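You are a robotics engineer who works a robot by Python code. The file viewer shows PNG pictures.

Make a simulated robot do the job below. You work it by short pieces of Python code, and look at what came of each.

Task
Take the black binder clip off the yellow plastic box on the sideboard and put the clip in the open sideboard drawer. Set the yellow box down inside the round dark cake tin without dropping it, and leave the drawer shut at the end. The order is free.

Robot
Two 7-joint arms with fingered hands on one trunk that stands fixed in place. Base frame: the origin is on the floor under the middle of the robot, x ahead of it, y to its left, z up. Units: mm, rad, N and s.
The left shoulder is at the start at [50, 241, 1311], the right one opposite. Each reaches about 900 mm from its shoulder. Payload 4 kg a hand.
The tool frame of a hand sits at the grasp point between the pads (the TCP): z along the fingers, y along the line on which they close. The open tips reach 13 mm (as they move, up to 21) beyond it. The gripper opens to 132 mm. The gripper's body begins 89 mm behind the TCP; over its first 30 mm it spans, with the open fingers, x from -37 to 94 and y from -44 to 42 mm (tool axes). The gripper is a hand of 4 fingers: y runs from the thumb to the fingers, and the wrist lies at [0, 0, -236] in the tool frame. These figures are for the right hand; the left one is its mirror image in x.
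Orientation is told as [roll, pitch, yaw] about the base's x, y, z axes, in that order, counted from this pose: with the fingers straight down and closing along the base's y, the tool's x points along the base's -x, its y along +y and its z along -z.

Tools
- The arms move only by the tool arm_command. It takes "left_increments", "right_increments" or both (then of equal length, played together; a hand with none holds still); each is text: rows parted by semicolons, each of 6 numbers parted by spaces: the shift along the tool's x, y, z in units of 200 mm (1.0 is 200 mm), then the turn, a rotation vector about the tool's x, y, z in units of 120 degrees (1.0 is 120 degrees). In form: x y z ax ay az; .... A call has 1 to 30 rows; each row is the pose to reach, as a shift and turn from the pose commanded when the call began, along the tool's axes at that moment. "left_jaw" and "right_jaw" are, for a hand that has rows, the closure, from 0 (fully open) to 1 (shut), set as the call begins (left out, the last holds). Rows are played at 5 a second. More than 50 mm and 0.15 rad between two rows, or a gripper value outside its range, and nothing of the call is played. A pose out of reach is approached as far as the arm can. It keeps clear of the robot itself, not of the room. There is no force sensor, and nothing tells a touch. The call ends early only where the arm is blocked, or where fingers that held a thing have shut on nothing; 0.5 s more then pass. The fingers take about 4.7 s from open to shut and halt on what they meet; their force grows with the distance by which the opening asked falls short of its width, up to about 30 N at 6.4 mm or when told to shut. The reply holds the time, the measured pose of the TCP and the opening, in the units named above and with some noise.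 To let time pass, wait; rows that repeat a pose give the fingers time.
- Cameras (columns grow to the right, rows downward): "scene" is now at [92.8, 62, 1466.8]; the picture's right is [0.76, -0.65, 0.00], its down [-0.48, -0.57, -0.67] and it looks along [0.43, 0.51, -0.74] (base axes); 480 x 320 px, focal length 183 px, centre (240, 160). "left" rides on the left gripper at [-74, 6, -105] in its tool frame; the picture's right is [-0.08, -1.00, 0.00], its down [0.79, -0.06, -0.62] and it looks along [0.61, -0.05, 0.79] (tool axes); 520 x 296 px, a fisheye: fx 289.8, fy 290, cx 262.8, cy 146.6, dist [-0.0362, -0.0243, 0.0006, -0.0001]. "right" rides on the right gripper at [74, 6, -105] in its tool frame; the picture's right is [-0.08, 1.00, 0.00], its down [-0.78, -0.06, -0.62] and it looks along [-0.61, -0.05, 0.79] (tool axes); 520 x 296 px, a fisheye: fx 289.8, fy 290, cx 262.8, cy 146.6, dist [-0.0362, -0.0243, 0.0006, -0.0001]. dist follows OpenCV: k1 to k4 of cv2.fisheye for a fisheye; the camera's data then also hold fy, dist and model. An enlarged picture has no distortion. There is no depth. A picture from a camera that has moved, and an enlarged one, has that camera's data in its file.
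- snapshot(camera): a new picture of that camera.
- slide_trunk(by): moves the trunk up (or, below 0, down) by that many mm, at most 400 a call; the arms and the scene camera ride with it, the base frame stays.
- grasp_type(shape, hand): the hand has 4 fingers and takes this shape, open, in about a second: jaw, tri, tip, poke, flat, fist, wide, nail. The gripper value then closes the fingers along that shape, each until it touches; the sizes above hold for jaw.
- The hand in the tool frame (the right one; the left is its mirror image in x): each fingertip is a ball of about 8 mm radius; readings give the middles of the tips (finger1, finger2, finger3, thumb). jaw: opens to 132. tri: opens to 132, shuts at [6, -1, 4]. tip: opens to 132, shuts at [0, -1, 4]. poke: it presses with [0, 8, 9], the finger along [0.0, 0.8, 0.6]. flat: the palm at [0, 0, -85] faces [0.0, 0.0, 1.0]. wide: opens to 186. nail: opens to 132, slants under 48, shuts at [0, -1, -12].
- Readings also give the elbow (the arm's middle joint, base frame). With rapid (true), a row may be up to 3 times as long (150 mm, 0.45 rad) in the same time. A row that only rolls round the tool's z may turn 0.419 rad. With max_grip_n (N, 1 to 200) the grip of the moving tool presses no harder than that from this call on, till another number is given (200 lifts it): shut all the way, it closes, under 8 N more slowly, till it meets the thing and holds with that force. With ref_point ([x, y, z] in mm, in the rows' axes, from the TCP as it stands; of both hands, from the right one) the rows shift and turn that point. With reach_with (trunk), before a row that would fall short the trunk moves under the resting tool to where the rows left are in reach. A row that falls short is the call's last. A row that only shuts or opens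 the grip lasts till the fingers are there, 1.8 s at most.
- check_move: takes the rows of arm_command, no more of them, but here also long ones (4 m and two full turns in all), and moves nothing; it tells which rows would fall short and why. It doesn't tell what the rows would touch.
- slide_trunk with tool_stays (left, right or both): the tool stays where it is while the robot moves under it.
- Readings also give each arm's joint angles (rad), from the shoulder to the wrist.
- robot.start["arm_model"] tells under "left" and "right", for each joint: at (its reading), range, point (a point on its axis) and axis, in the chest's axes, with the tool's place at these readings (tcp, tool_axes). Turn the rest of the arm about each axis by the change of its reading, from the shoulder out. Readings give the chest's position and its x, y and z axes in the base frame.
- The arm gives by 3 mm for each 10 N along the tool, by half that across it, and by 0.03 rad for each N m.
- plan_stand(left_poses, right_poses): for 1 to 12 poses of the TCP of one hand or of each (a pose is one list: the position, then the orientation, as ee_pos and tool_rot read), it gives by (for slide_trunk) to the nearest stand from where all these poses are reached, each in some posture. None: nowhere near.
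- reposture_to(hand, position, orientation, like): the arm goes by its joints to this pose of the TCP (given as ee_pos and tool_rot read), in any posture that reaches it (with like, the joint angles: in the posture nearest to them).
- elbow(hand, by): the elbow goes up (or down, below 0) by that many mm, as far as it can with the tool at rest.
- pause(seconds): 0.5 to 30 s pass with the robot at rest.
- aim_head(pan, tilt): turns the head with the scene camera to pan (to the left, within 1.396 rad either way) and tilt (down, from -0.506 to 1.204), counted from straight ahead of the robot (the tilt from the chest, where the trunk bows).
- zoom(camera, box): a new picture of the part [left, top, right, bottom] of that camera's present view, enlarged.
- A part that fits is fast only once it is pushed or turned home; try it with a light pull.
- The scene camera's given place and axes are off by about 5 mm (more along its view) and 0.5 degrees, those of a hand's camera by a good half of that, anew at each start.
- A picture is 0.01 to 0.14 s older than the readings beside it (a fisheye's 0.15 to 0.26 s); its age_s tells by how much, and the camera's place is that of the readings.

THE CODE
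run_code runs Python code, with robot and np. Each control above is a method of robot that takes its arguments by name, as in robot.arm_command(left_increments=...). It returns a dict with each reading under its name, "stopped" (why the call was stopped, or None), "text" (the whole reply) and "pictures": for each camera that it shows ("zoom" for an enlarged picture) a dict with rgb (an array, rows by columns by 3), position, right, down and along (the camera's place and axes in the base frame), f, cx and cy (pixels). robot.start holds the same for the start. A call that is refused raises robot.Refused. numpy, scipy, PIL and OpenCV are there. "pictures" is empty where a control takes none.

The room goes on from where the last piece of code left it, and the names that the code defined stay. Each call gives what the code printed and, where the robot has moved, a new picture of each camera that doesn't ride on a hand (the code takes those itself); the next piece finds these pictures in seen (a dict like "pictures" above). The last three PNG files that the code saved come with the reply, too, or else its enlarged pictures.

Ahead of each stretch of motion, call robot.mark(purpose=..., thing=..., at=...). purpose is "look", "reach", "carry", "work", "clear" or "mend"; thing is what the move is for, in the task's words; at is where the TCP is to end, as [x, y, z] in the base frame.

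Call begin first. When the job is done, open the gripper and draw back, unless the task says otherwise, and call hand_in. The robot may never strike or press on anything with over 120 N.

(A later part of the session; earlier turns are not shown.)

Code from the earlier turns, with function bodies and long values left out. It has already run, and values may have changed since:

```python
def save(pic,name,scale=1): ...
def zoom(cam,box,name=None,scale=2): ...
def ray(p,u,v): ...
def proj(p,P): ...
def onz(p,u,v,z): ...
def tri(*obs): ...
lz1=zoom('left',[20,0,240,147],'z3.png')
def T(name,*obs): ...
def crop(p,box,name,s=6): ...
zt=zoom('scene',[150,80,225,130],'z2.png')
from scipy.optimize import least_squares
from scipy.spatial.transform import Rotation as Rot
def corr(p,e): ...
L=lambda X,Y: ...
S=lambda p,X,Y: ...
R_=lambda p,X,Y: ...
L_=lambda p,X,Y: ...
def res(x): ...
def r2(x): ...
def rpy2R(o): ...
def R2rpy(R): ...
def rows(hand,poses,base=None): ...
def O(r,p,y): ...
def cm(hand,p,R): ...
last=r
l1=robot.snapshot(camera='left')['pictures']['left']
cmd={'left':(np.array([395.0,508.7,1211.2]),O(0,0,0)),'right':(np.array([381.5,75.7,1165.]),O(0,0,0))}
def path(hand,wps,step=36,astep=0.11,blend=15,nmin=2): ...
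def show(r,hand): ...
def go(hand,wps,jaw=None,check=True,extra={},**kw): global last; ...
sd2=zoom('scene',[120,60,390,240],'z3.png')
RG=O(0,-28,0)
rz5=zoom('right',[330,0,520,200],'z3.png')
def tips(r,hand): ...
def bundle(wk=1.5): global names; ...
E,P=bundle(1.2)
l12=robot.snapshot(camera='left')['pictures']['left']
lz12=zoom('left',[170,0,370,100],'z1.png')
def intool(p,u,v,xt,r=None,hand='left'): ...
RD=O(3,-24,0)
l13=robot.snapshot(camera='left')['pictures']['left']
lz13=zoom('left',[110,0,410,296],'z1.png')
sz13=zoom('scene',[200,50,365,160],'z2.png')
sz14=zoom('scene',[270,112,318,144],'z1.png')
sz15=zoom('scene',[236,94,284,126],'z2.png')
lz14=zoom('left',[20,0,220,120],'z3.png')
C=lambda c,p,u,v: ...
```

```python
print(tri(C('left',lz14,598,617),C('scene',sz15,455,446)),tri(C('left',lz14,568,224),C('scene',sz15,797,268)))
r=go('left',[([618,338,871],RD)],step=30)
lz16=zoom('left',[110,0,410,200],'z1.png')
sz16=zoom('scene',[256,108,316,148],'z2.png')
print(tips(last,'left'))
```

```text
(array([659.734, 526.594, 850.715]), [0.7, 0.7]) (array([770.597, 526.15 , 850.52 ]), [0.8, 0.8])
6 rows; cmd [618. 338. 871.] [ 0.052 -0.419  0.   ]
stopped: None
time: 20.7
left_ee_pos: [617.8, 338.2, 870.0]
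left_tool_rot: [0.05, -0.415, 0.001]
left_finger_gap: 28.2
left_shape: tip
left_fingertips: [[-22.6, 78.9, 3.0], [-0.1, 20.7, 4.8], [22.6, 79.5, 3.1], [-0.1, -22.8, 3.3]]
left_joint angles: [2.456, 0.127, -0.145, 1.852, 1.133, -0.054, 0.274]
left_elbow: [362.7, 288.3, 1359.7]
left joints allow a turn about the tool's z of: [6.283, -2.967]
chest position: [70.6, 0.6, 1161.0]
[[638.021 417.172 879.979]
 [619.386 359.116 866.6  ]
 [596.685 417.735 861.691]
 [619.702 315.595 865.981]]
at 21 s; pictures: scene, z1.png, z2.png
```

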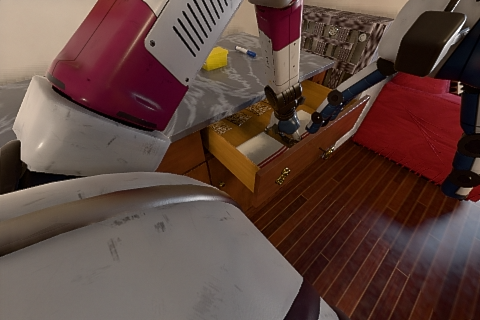

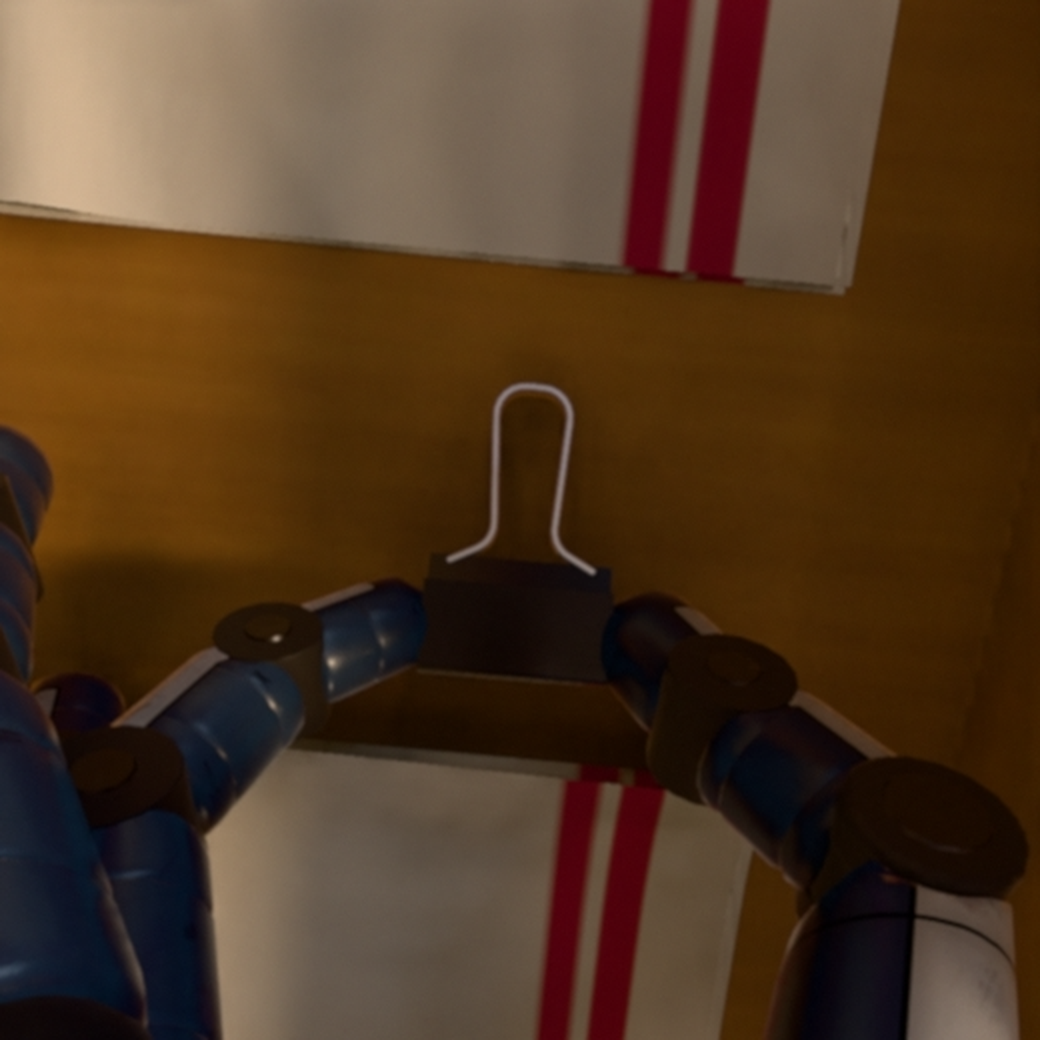

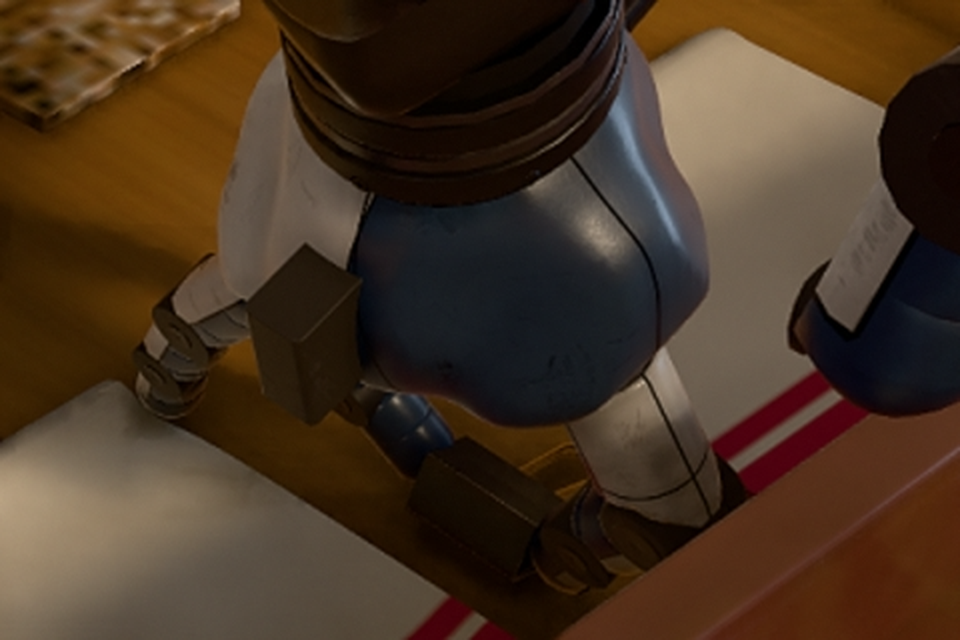

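```python
print(tri(C('left',lz16,643,267),C('scene',sz14,600,494)), tri(C('left',lz16,584,782),C('scene',sz16,455,601)))
robot.mark(purpose='clear',thing='black binder clip',at=[615,328,1050])
r=go('left',[([618,338,870.3],RD)],jaw=0.68,nmin=2)
lz17=zoom('left',[110,0,410,200],'z1.png')
sz17=zoom('scene',[256,108,316,148],'z2.png')
def Rz(d,xh):
    z=np.array(d,float);z/=np.linalg.norm(z);x=np.array(xh,float);x-=z*(x@z);x/=np.linalg.norm(x);return np.array([x,np.cross(z,x),z]).T
for X in (520,545,570):
  for d in ([0.35,0.87,-0.34],[0.42,0.82,-0.38]):
    RP=Rz(d,[d[2],0,-d[0]])
    ps=[([X-15,175,905],RP)]+[([X,y,892],RP) for y in (205,300,400,440,468,475)]
    print(X,d,np.degrees(Rot.from_matrix(cmd['right'][1].T@RP).magnitude()),robot.check_move(right_increments=rows('right',ps))['text'])
```

```text
(array([680.908, 323.802, 854.443]), [0.1, 0.1]) (array([590.685, 325.444, 861.111]), [1.0, 1.0])
2 rows; cmd [618.  338.  870.3] [ 0.052 -0.419  0.   ]
stopped: None
time: 21.8
left_ee_pos: [618.0, 337.9, 871.0]
left_tool_rot: [0.05, -0.415, 0.001]
left_finger_gap: 43.2
left_shape: tip
left_fingertips: [[-22.8, 102.6, -13.5], [-0.4, 28.9, 4.9], [23.3, 103.6, -12.3], [-0.1, -30.9, 3.1]]
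left_joint angles: [2.454, 0.131, -0.141, 1.852, 1.133, -0.049, 0.272]
left_elbow: [364.3, 288.3, 1360.5]
left joints allow a turn about the tool's z of: [6.283, -2.967]
chest position: [70.7, 0.5, 1161.0]
520 [0.35, 0.87, -0.34] 74.72755489311146 right hand would fall short: row 4, 5, 6, 7 (row 4: the arm would meet the robot's body; short by 12.0 mm and 0.0 rad; no clear posture reaches the last pose from here; with reach_with the robot looks for a place from which the rows are in reach)
right fingertips at the last pose, as now bent (base frame): [[460.0, 516.0, 918.0], [476.0, 516.0, 934.0], [492.0, 516.0, 951.0], [569.0, 442.0, 844.0]]
520 [0.42, 0.82, -0.38] 71.92450781250069 right hand would fall short: row 4, 5, 6, 7 (row 4: the arm would meet the robot's body; short by 21.0 mm and 0.0 rad; no clear posture reaches the last pose from here; with reach_with the robot looks for a place from which the rows are in reach)
right fingertips at the last pose, as now bent (base frame): [[462.0, 521.0, 913.0], [478.0, 521.0, 930.0], [493.0, 521.0, 947.0], [568.0, 436.0, 848.0]]
545 [0.35, 0.87, -0.34] 74.72755489311146 right hand would fall short: row 4, 5, 6, 7 (row 4: the arm would meet the robot's body; short by 18.0 mm and 0.0 rad; no clear posture reaches the last pose from here; with reach_with the robot looks for a place from which the rows are in reach)
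right fingertips at the last pose, as now bent (base frame): [[485.0, 516.0, 918.0], [501.0, 516.0, 934.0], [517.0, 516.0, 951.0], [594.0, 442.0, 844.0]]
545 [0.42, 0.82, -0.38] 71.92450781250069 right hand would fall short: row 4, 5, 6, 7 (row 4: the arm would meet the robot's body; short by 24.0 mm and 0.0 rad; no clear posture reaches the last pose from here; with reach_with the robot looks for a place from which the rows are in reach)
right fingertips at the last pose, as now bent (base frame): [[487.0, 521.0, 913.0], [503.0, 521.0, 930.0], [518.0, 521.0, 947.0], [593.0, 436.0, 848.0]]
570 [0.35, 0.87, -0.34] 74.72755489311146 right hand would fall short: row 4, 5, 6, 7 (row 4: the arm would meet the robot's body; short by 24.0 mm and 0.0 rad; no clear posture reaches the last pose from here; with reach_with the robot looks for a place from which the rows are in reach)
right fingertips at the last pose, as now bent (base frame): [[510.0, 516.0, 918.0], [526.0, 516.0, 934.0], [542.0, 516.0, 951.0], [619.0, 442.0, 844.0]]
570 [0.42, 0.82, -0.38] 71.92450781250069 right hand would fall short: row 4, 5, 6, 7 (row 4: the arm would meet the robot's body; short by 30.0 mm and 0.0 rad; no clear posture reaches the last pose from here; with reach_with the robot looks for a place from which the rows are in reach)
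right fingertips at the last pose, as now bent (base frame): [[512.0, 521.0, 913.0], [528.0, 521.0, 930.0], [543.0, 521.0, 947.0], [618.0, 436.0, 848.0]]
at 22 s; pictures: scene, z1.png, z2.png
```

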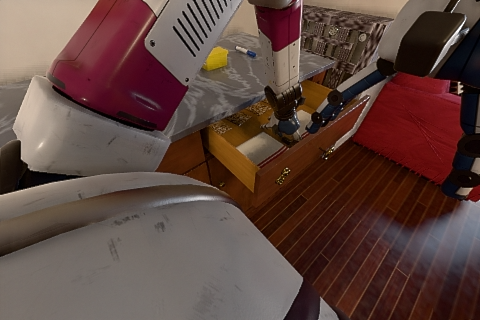

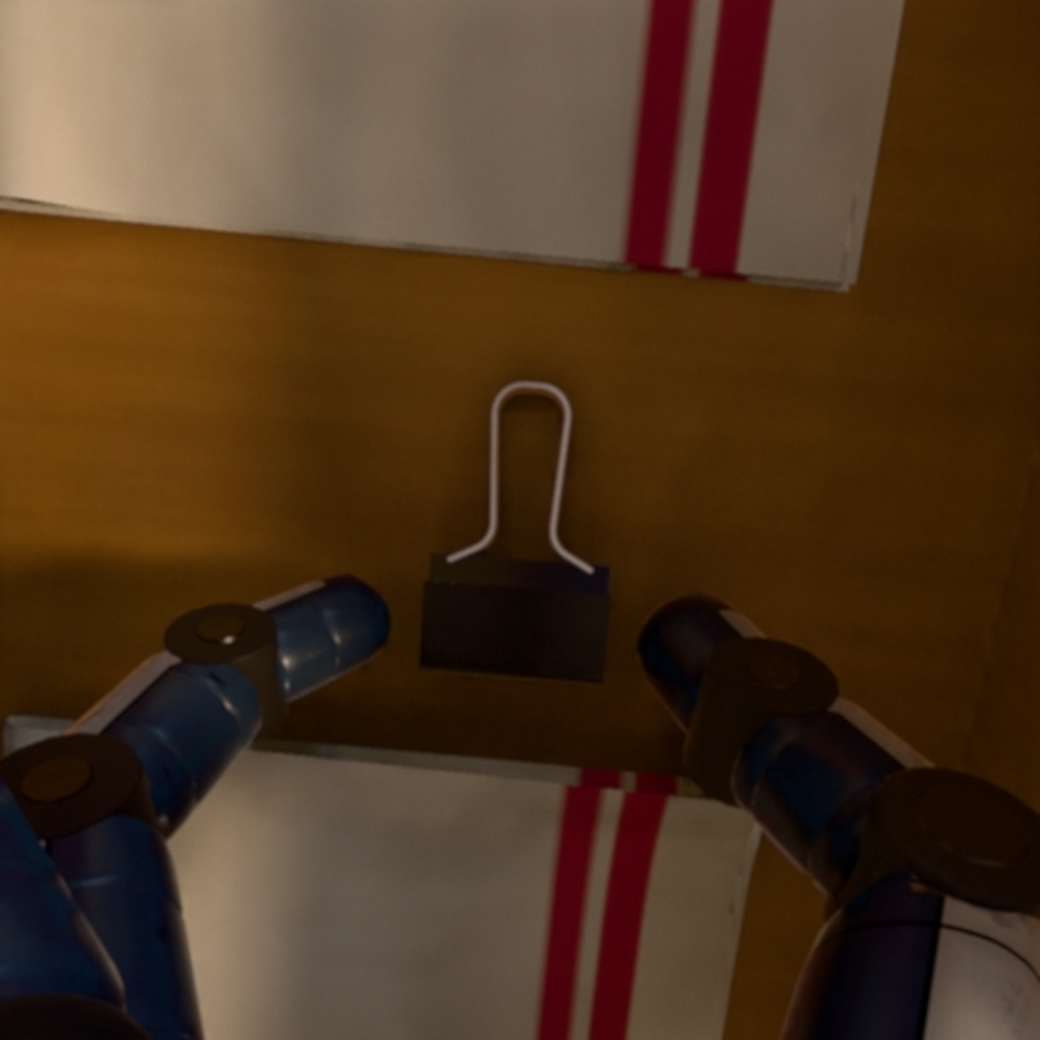

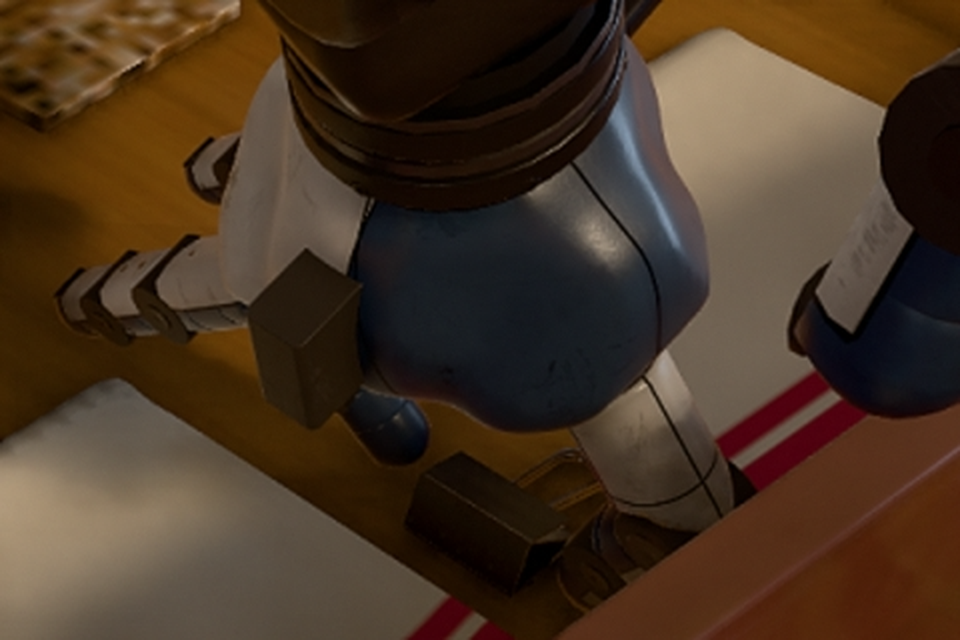

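```python
print([onz(*C('left',lz12,u,v),1065) for u,v in ((157,273),(629,314))],[onz(*C('left',l12,u,v),1065) for u,v in ((372,320),(565,333))])
robot.mark(purpose='clear',thing='black binder clip',at=[572,750,1112])
RB=O(0,-28,0)
r=go('left',[([617,338,893],RD),([616,324,928],RD),([614,322,1050],RD),([606,410,1095],RD),([585,620,1115],RB),([572,750,1112],RB)],step=38,blend=10)
for X in (520,545,570):
  for d in ([0.35,0.87,-0.34],[0.25,0.9,-0.35]):
    RP=Rz(d,[d[2],0,-d[0]])
    ps=[([X-15,175,905],RP)]+[([X,y,892],RP) for y in (205,300,400,440,468,475)]
    print(X,d,robot.check_move(right_increments=rows('right',ps))['text'].split('\n')[0])
```

```text
[array([ 652.068,  776.384, 1065.   ]), array([ 651.969,  715.023, 1065.   ])] [array([ 546.711,  778.   , 1065.   ]), array([ 546.365,  715.064, 1065.   ])]
19 rows; cmd [ 572.  750. 1112.] [ 0.    -0.489  0.   ]
stopped: None
time: 26.2
left_ee_pos: [571.7, 749.7, 1111.9]
left_tool_rot: [0.003, -0.49, -0.005]
left_finger_gap: 43.3
left_shape: tip
left_fingertips: [[-23.2, 103.8, -12.6], [-0.4, 28.9, 4.9], [22.4, 102.8, -12.5], [-0.1, -30.9, 3.1]]
left_joint angles: [2.457, 0.719, -0.789, 0.586, 0.649, -1.276, 0.485]
left_elbow: [284.2, 485.3, 1304.6]
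left joints allow a turn about the tool's z of: [3.665, -2.618]
chest position: [70.6, -0.9, 1160.1]
520 [0.35, 0.87, -0.34] right hand would fall short: row 4, 5, 6, 7 (row 4: the arm would meet the robot's body; short by 12.0 mm and 0.0 rad; no clear posture reaches the last pose from here; with reach_with the robot looks for a place from which the rows are in reach)
520 [0.25, 0.9, -0.35] right hand would fall short: row 4, 5, 6, 7 (row 4: the arm would meet the robot's body; short by 9.0 mm and 0.0 rad; no clear posture reaches the last pose from here; with reach_with the robot looks for a place from which the rows are in reach)
545 [0.35, 0.87, -0.34] right hand would fall short: row 4, 5, 6, 7 (row 4: the arm would meet the robot's body; short by 18.0 mm and 0.0 rad; no clear posture reaches the last pose from here; with reach_with the robot looks for a place from which the rows are in reach)
545 [0.25, 0.9, -0.35] right hand would fall short: row 4, 5, 6, 7 (row 4: the arm would meet the robot's body; short by 18.0 mm and 0.0 rad; no clear posture reaches the last pose from here; with reach_with the robot looks for a place from which the rows are in reach)
570 [0.35, 0.87, -0.34] right hand would fall short: row 4, 5, 6, 7 (row 4: the arm would meet the robot's body; short by 24.0 mm and 0.0 rad; no clear posture reaches the last pose from here; with reach_with the robot looks for a place from which the rows are in reach)
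570 [0.25, 0.9, -0.35] right hand would fall short: row 4, 5, 6, 7 (row 4: the arm would meet the robot's body; short by 33.0 mm and 0.0 rad; no clear posture reaches the last pose from here; with reach_with the robot looks for a place from which the rows are in reach)
at 26 s; pictures: scene
```

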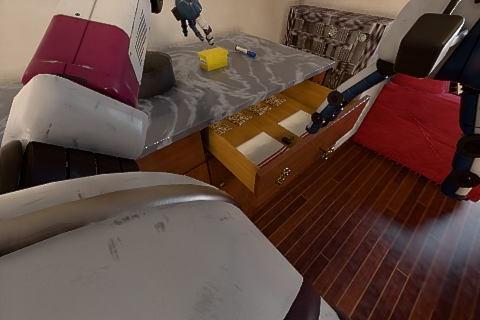

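```python
robot.mark(purpose='reach',thing='yellow plastic box',at=[598,747,1043])
r=robot.grasp_type(shape='jaw',hand='left'); last=r; show(r,'left')
lz18=zoom('left',[170,0,370,100],'z1.png')
lz19=zoom('left',[100,230,400,296],'z2.png')
sz18=zoom('scene',[130,10,280,110],'z3.png')
```

```text
stopped: None
time: 27.1
left_ee_pos: [571.7, 749.9, 1111.6]
left_tool_rot: [0.003, -0.49, -0.005]
left_finger_gap: 131.6
left_shape: jaw
left_fingertips: [[-23.4, 74.7, 4.5], [-0.1, 71.8, 6.4], [22.7, 74.9, 5.5], [0.1, -73.6, 5.1]]
left_joint angles: [2.459, 0.719, -0.789, 0.588, 0.648, -1.274, 0.483]
left_elbow: [284.2, 485.3, 1304.6]
chest position: [70.6, -0.7, 1160.0]
at 27 s; pictures: scene, z1.png, z2.png, z3.png
```

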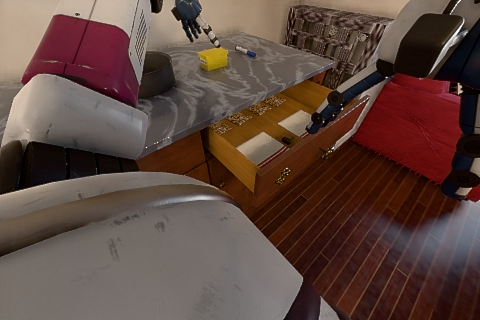

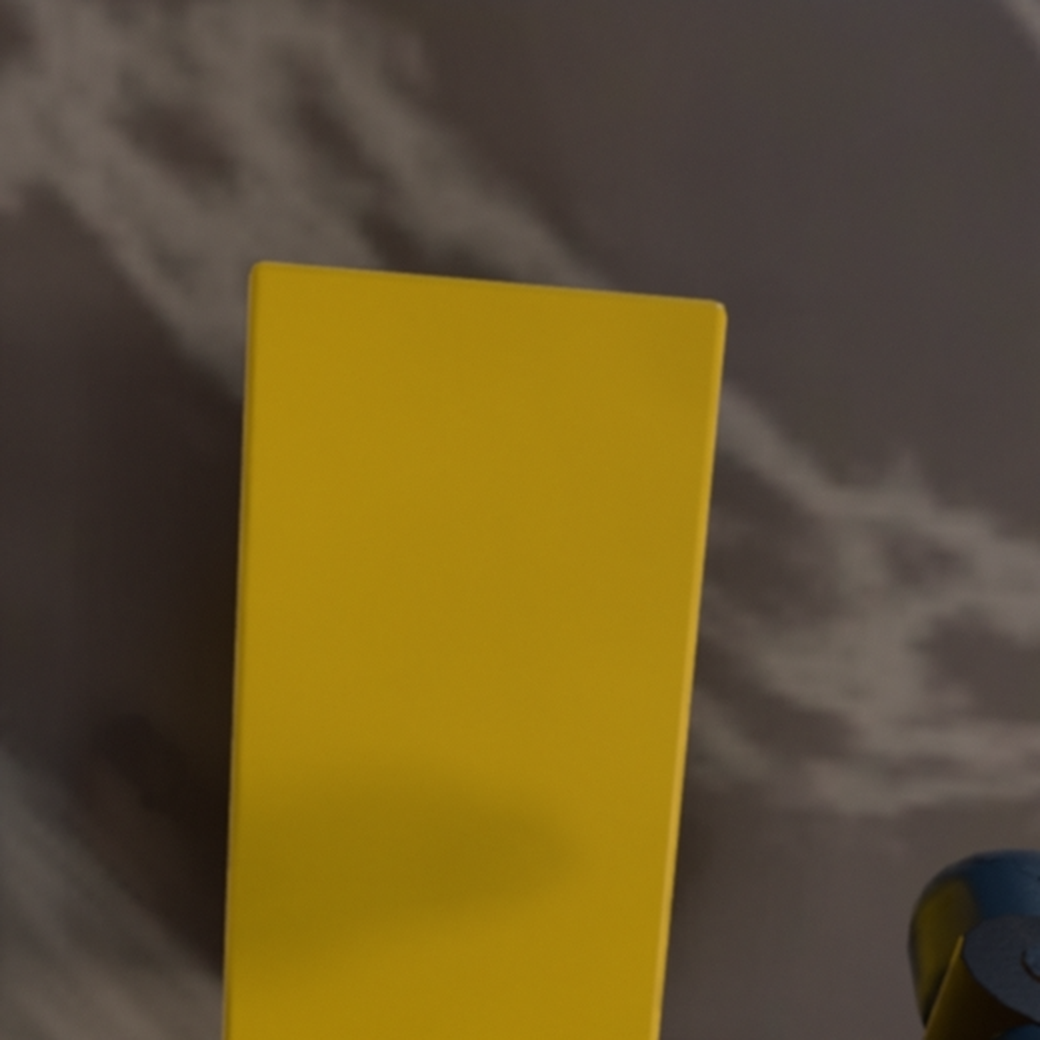

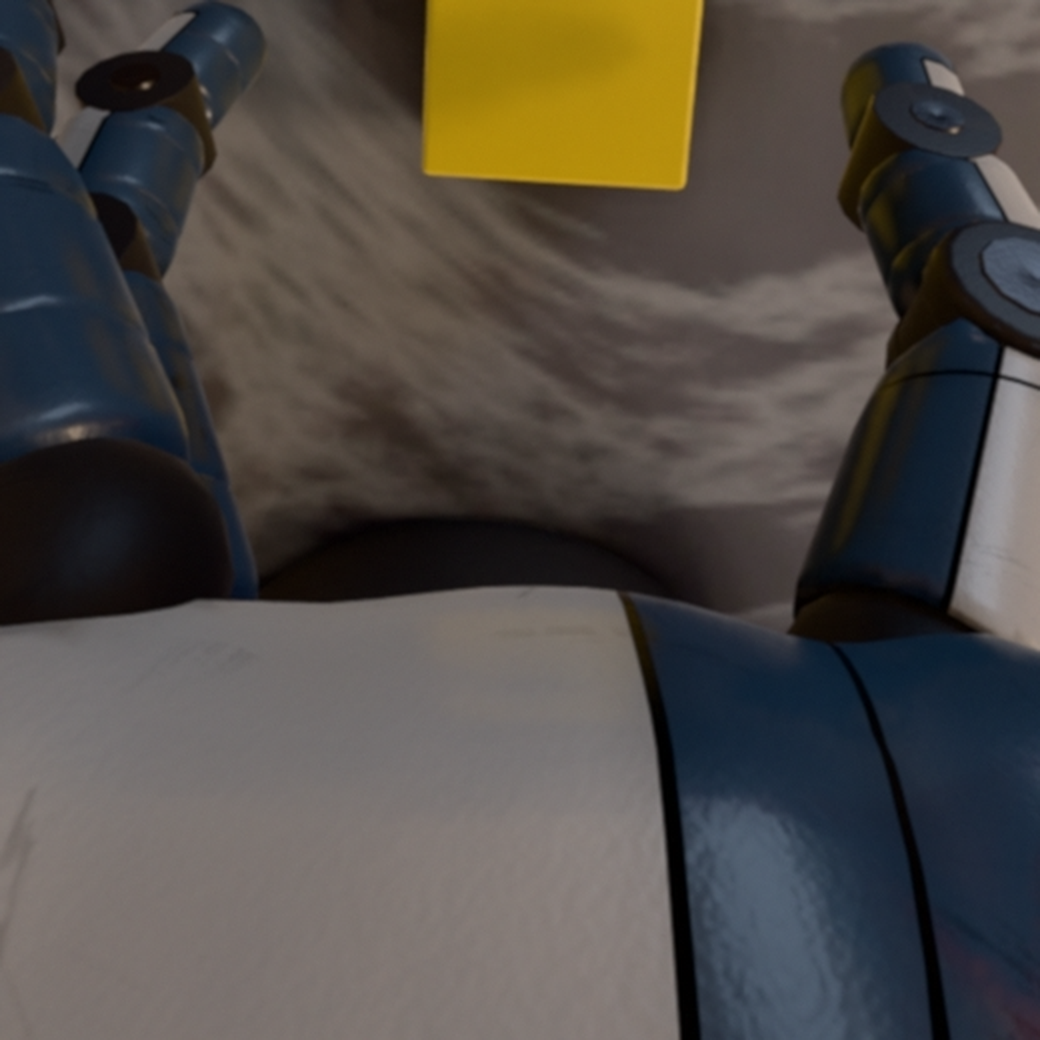

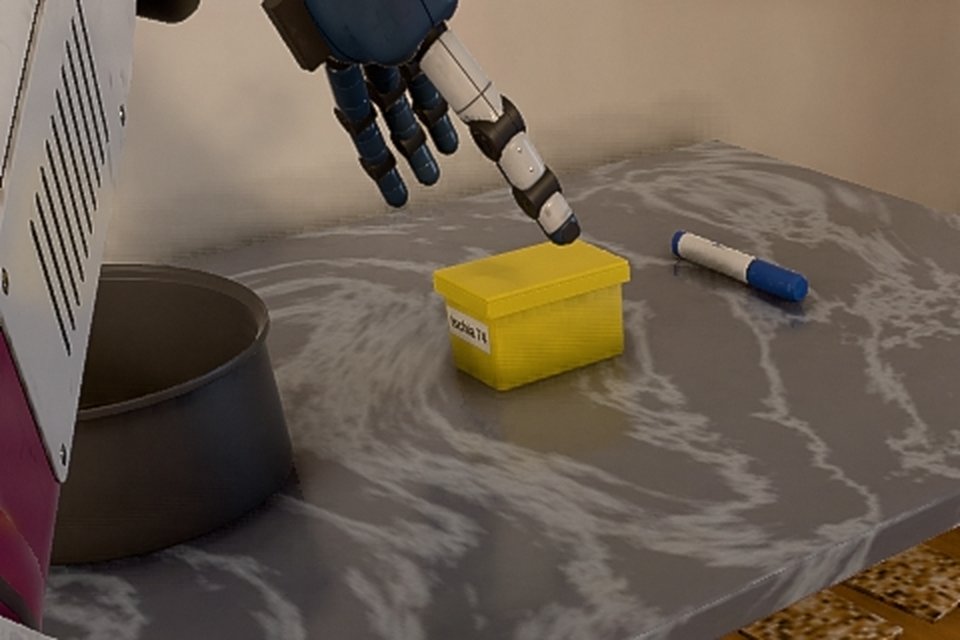

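```python
B=np.array([onz(*C('left',lz18,u,v),1064) for u,v in ((251,261),(727,301))]+[onz(*C('left',lz19,u,v),1064) for u,v in ((422,175),(686,191))]);print(B,B.mean(0))
zt_c=corr(zt,E['scene']); lz1_c=corr(lz1,E['left'])
s2=least_squares(r2,[300,750,1080,100]);print('tin rim',s2.x,s2.fun.round(1))
bc=B.mean(0); G=np.array([bc[0]-2,bc[1]+0.5,1043])
ps=[(G,RB),(G+[-5,0,30],RB),([540,752,1135],RB),([440,765,1145],O(0,-28,0)),([322,769,1140],RB),([322,769,1090],RB),([322,769,1044],RB)]
t=robot.check_move(left_increments=rows('left',ps))['text'];print(t)
if 'every row' in t:
    r=go('left',[(G,RB)],jaw=0.33,step=24)
    lz20=zoom('left',[110,0,410,240],'z1.png')
    sz20=zoom('scene',[180,34,246,78],'z2.png')
```

```text
[[ 651.802  779.378 1064.   ]
 [ 651.607  717.581 1064.   ]
 [ 545.527  779.949 1064.   ]
 [ 545.204  717.657 1064.   ]] [ 598.535  748.641 1064.   ]
tin rim [ 319.717  767.851 1085.212  105.981] [ 1.8  3.6  2.2  2.   0.2 -1.3 -1.8  0.3  1.3  1.6  2.2  2.3  2.2 -0.6
 -0.4 -0.2 -0.3 -0.1 -0.9 -1.3 -1.5 -1.8 -1.3 -1.6 -2.4 -2.7 -1.5]
every row is in reach
left fingertips at the last pose, as now bent (base frame): [[345.0, 844.0, 1050.0], [325.0, 841.0, 1038.0], [304.0, 844.0, 1028.0], [325.0, 696.0, 1039.0]]
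5 rows; cmd [ 596.535  749.141 1043.   ] [ 0.    -0.489  0.   ]
stopped: None
time: 28.5
left_ee_pos: [598.0, 748.6, 1043.1]
left_tool_rot: [0.003, -0.49, -0.005]
left_finger_gap: 89.3
left_shape: jaw
left_fingertips: [[-22.8, 51.0, 4.9], [0.2, 51.5, 5.2], [23.0, 51.1, 5.4], [0.0, -55.8, 4.7]]
left_joint angles: [2.299, 0.749, -0.682, 0.569, 0.686, -1.176, 0.468]
left_elbow: [302.4, 490.8, 1267.7]
left joints allow a turn about the tool's z of: [3.665, -2.618]
chest position: [70.6, -0.7, 1160.1]
at 28 s; pictures: scene, z1.png, z2.png
```

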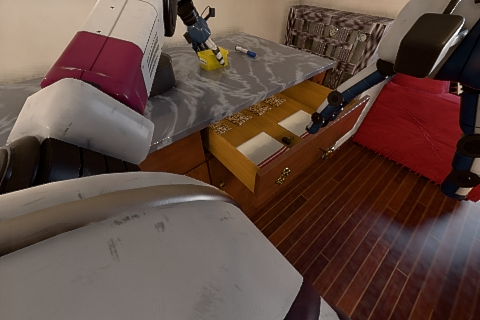

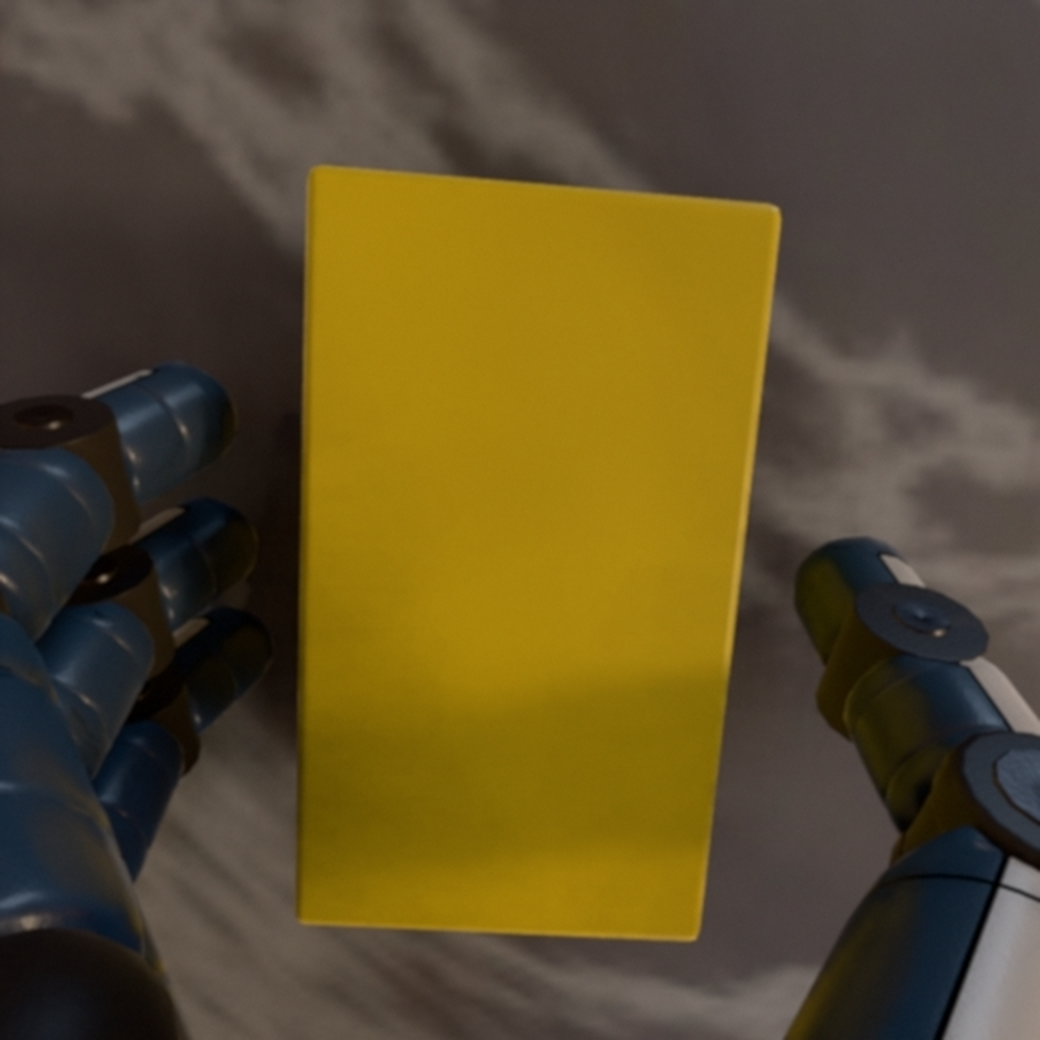

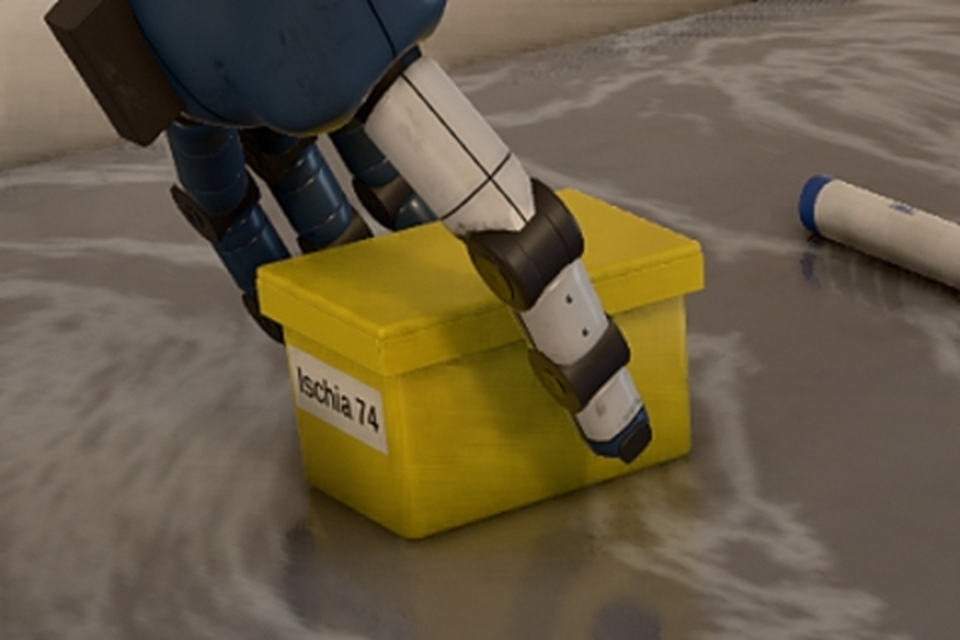

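```python
r=go('left',[(G,RB)],jaw=1.0,nmin=2,extra=dict(max_grip_n=15))
lz21=zoom('left',[110,0,410,240],'z1.png')
sz21=zoom('scene',[180,34,246,78],'z2.png'); grasp_r=last
```

```text
2 rows; cmd [ 596.535  749.141 1043.   ] [ 0.    -0.489  0.   ]
stopped: None
time: 30.9
left_ee_pos: [598.1, 748.6, 1042.7]
left_tool_rot: [0.003, -0.49, -0.005]
left_finger_gap: 50.9
left_shape: jaw
left_fingertips: [[-22.6, 30.4, 5.0], [0.8, 30.2, 4.7], [22.8, 31.6, 5.6], [0.0, -38.9, 3.5]]
left_joint angles: [2.299, 0.749, -0.682, 0.569, 0.686, -1.175, 0.466]
left_elbow: [302.4, 490.8, 1267.7]
left joints allow a turn about the tool's z of: [3.665, -2.618]
chest position: [70.7, -0.6, 1160.0]
at 31 s; pictures: scene, z1.png, z2.png
```

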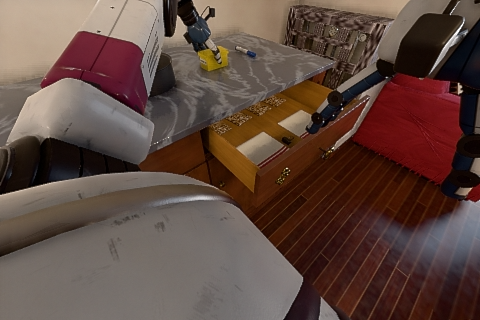

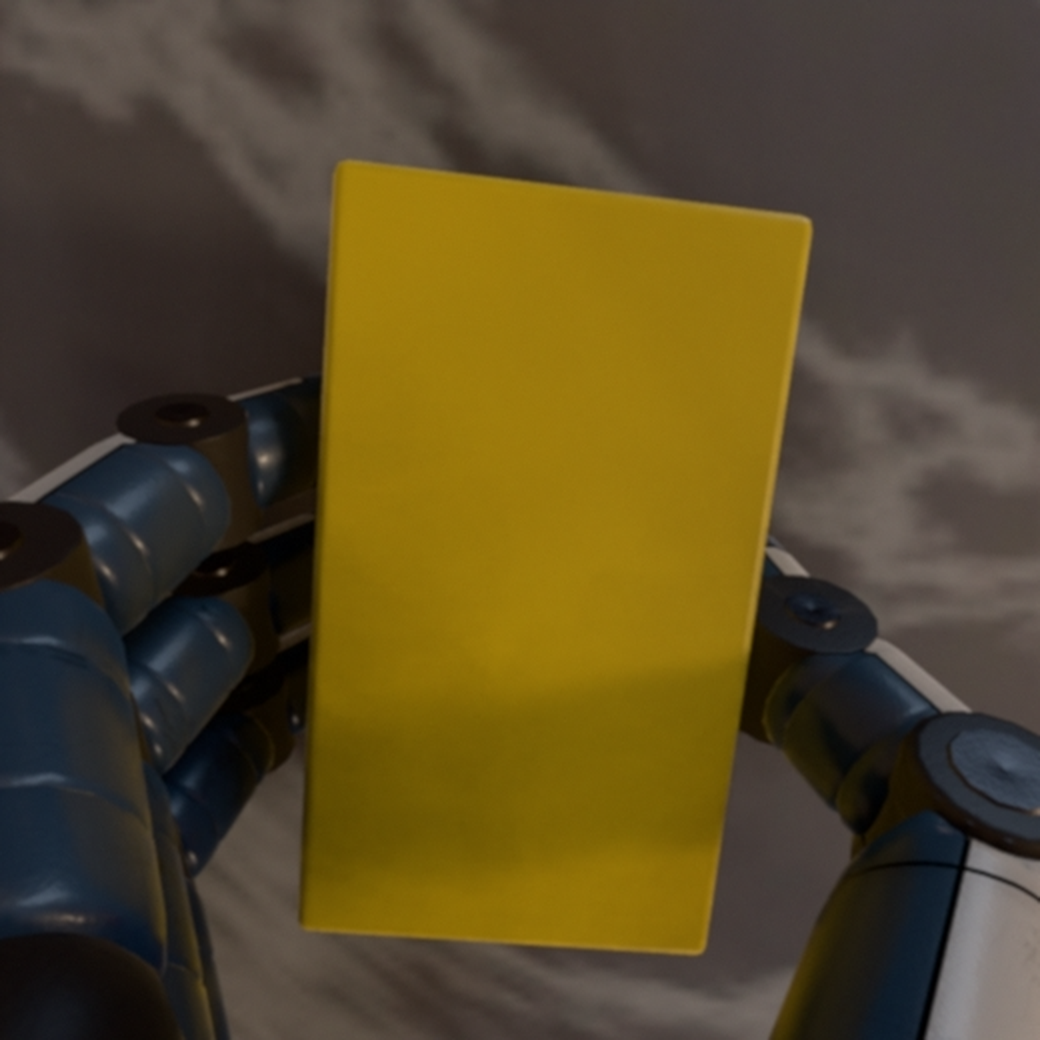

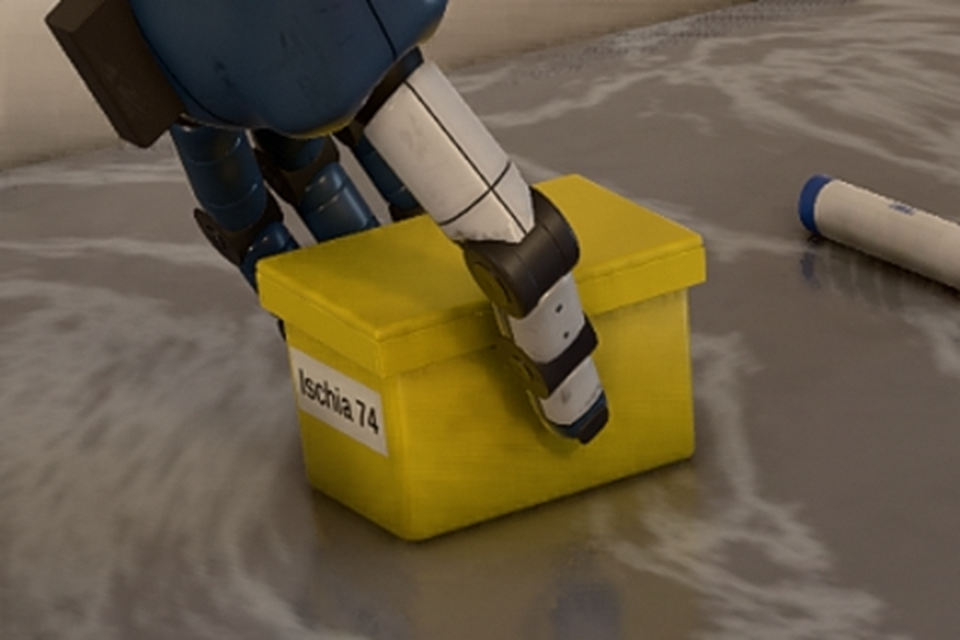

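```python
robot.mark(purpose='carry',thing='yellow plastic box',at=[323,770,1045])
r=go('left',[(G+[-5,0,45],RB),([535,753,1142],RB),([345,769,1146],RB),([323,770,1126],RB)],step=30,blend=16)
l22=robot.snapshot(camera='left')['pictures']['left']; save(l22,'l.png',2)
lz22=zoom('left',[110,0,410,240],'z1.png')
sz22=zoom('scene',[90,0,255,110],'z2.png')
```

```text
14 rows; cmd [ 323.  770. 1126.] [ 0.    -0.489  0.   ]
stopped: None
time: 34.1
left_ee_pos: [322.2, 770.7, 1126.4]
left_tool_rot: [0.0, -0.492, -0.004]
left_finger_gap: 51.0
left_shape: jaw
left_fingertips: [[-22.6, 30.4, 5.0], [0.8, 30.2, 4.7], [22.8, 31.6, 5.6], [0.0, -38.9, 3.5]]
left_joint angles: [2.71, 0.59, -1.56, 1.244, 1.087, -1.44, -0.232]
left_elbow: [235.2, 457.2, 1381.4]
left joints allow a turn about the tool's z of: [2.793, -3.316]
chest position: [70.4, -0.7, 1160.3]
at 34 s; pictures: scene, l.png, z1.png, z2.png
```

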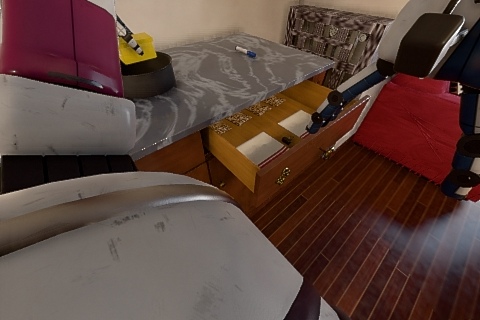

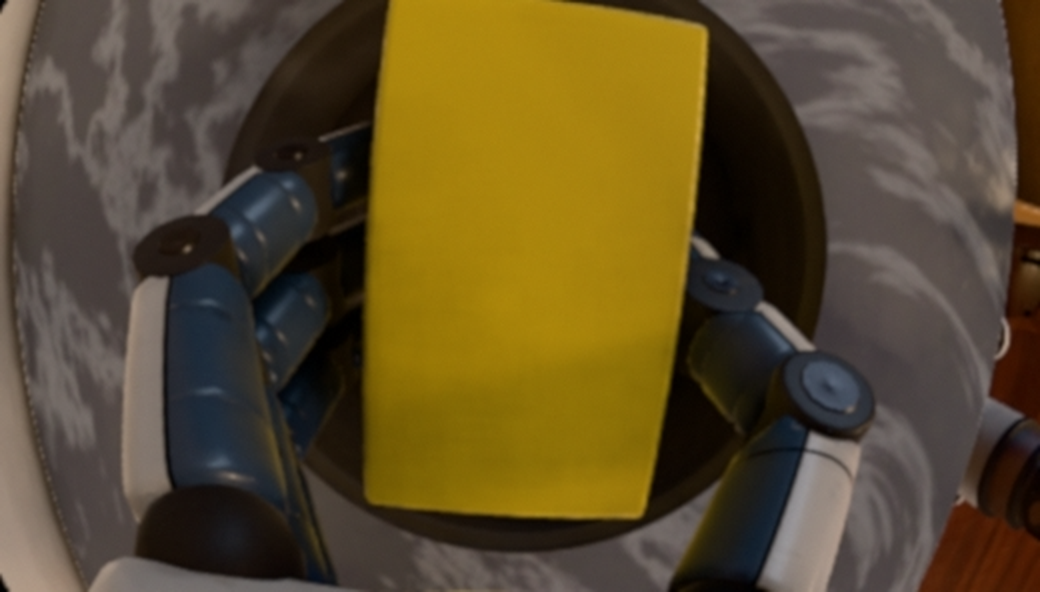

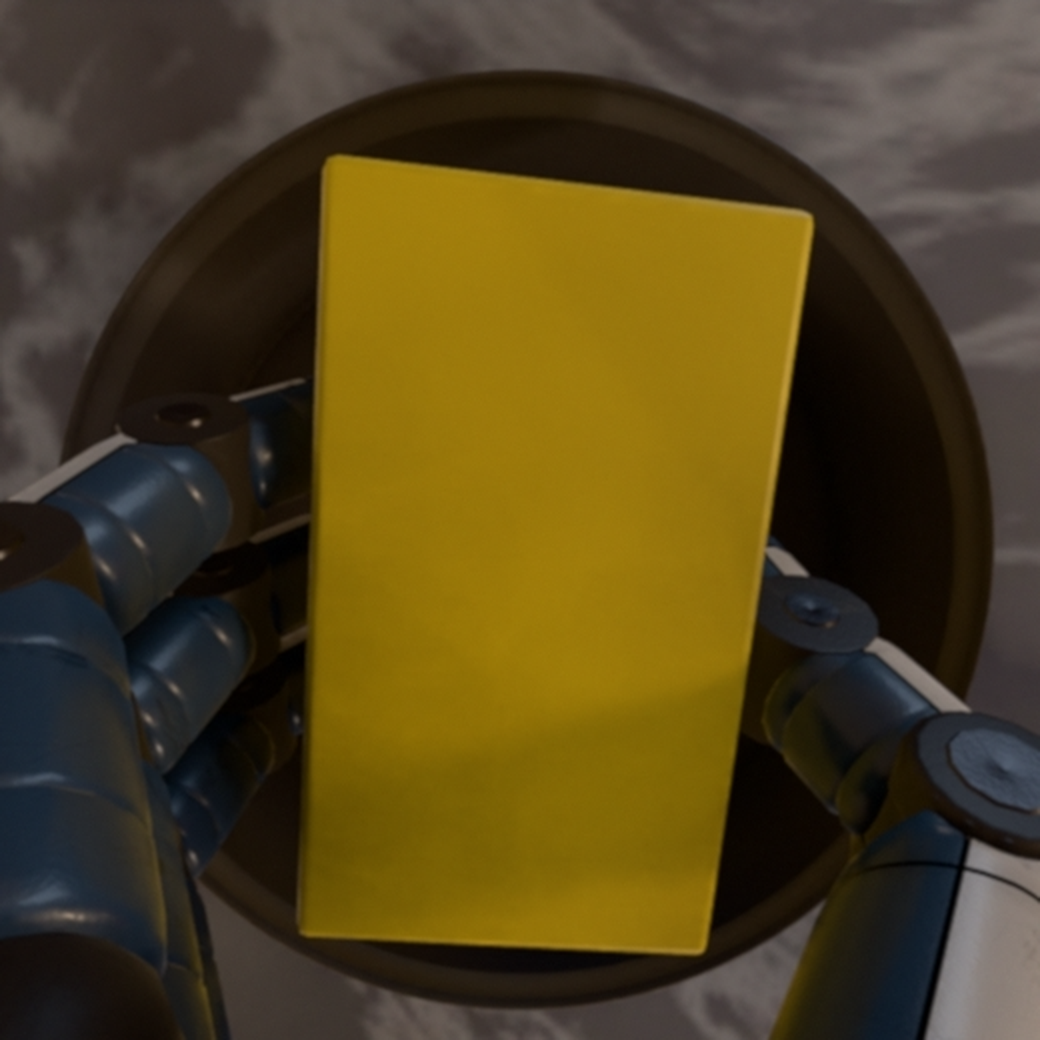

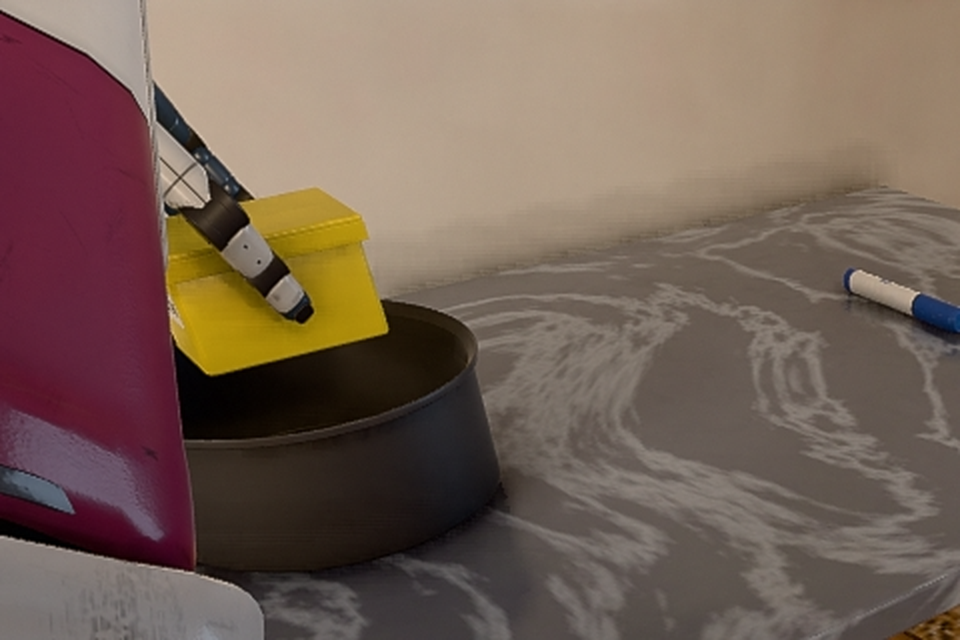

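```python
def circ(c,p,l,z):
    Q=np.array([onz(*C(c,p,u,v),z)[:2] for u,v in l]); s=least_squares(lambda x:np.linalg.norm(Q-x[:2],axis=1)-x[2],[320,770,100]); return s.x,s.fun.round(1)
c1=circ('left',lz22,[(530,69),(300,128),(130,290),(65,450),(205,880),(520,1008),(740,955),(993,540),(940,325),(780,145)],1084);print(c1)
print(circ('left',lz22,[(530,117),(180,300),(952,530),(900,345),(520,972),(750,905),(230,848)],1078))
for z in (1012,1016,1020): print(z,[np.linalg.norm(onz(*C('scene',zt,u,v),z)[:2]-s2.x[:2]).round(1) for u,v in ((105,350),(200,313),(300,289))],[np.linalg.norm(onz(*C('left',lz1,u,v),z)[:2]-s2.x[:2]).round(1) for u,v in ((478,470),(500,400),(510,570),(740,703))])
TC=np.array([c1[0][0]+7,c1[0][1]-3,0])
r=go('left',[(TC+[0,0,1058],RB),(TC+[0,0,1045],RB)],step=18,blend=3)
lz23=zoom('left',[110,0,410,240],'z1.png')
sz23=zoom('scene',[90,0,255,110],'z2.png')
```

```text
(array([316.657, 767.352, 103.117]), array([ 0.3,  0.1, -0.2,  0. , -0.3,  0.3,  0.2, -0.1, -0.4,  0.1]))
(array([316.497, 767.159,  96.929]), array([ 0.5, -0.1,  0.1, -0.5,  0.6, -0.2, -0.5]))
1012 [np.float64(103.7), np.float64(102.8), np.float64(105.2)] [np.float64(97.6), np.float64(98.1), np.float64(95.5), np.float64(99.7)]
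1016 [np.float64(97.3), np.float64(95.5), np.float64(97.9)] [np.float64(95.2), np.float64(96.9), np.float64(92.2), np.float64(98.2)]
1020 [np.float64(91.0), np.float64(88.3), np.float64(90.6)] [np.float64(93.0), np.float64(95.7), np.float64(89.0), np.float64(96.7)]
7 rows; cmd [ 323.657  764.352 1045.   ] [ 0.    -0.489  0.   ]
stopped: None
time: 35.9
left_ee_pos: [324.5, 765.6, 1045.7]
left_tool_rot: [0.002, -0.491, -0.004]
left_finger_gap: 50.9
left_shape: jaw
left_fingertips: [[-22.6, 30.4, 5.0], [0.8, 30.2, 4.7], [22.8, 31.6, 5.6], [0.0, -38.9, 3.5]]
left_joint angles: [2.649, 0.635, -1.45, 1.379, 1.14, -1.283, -0.363]
left_elbow: [247.2, 468.1, 1362.6]
left joints allow a turn about the tool's z of: [2.793, -3.316]
chest position: [70.4, -1.3, 1160.3]
at 36 s; pictures: scene, z1.png, z2.png
```

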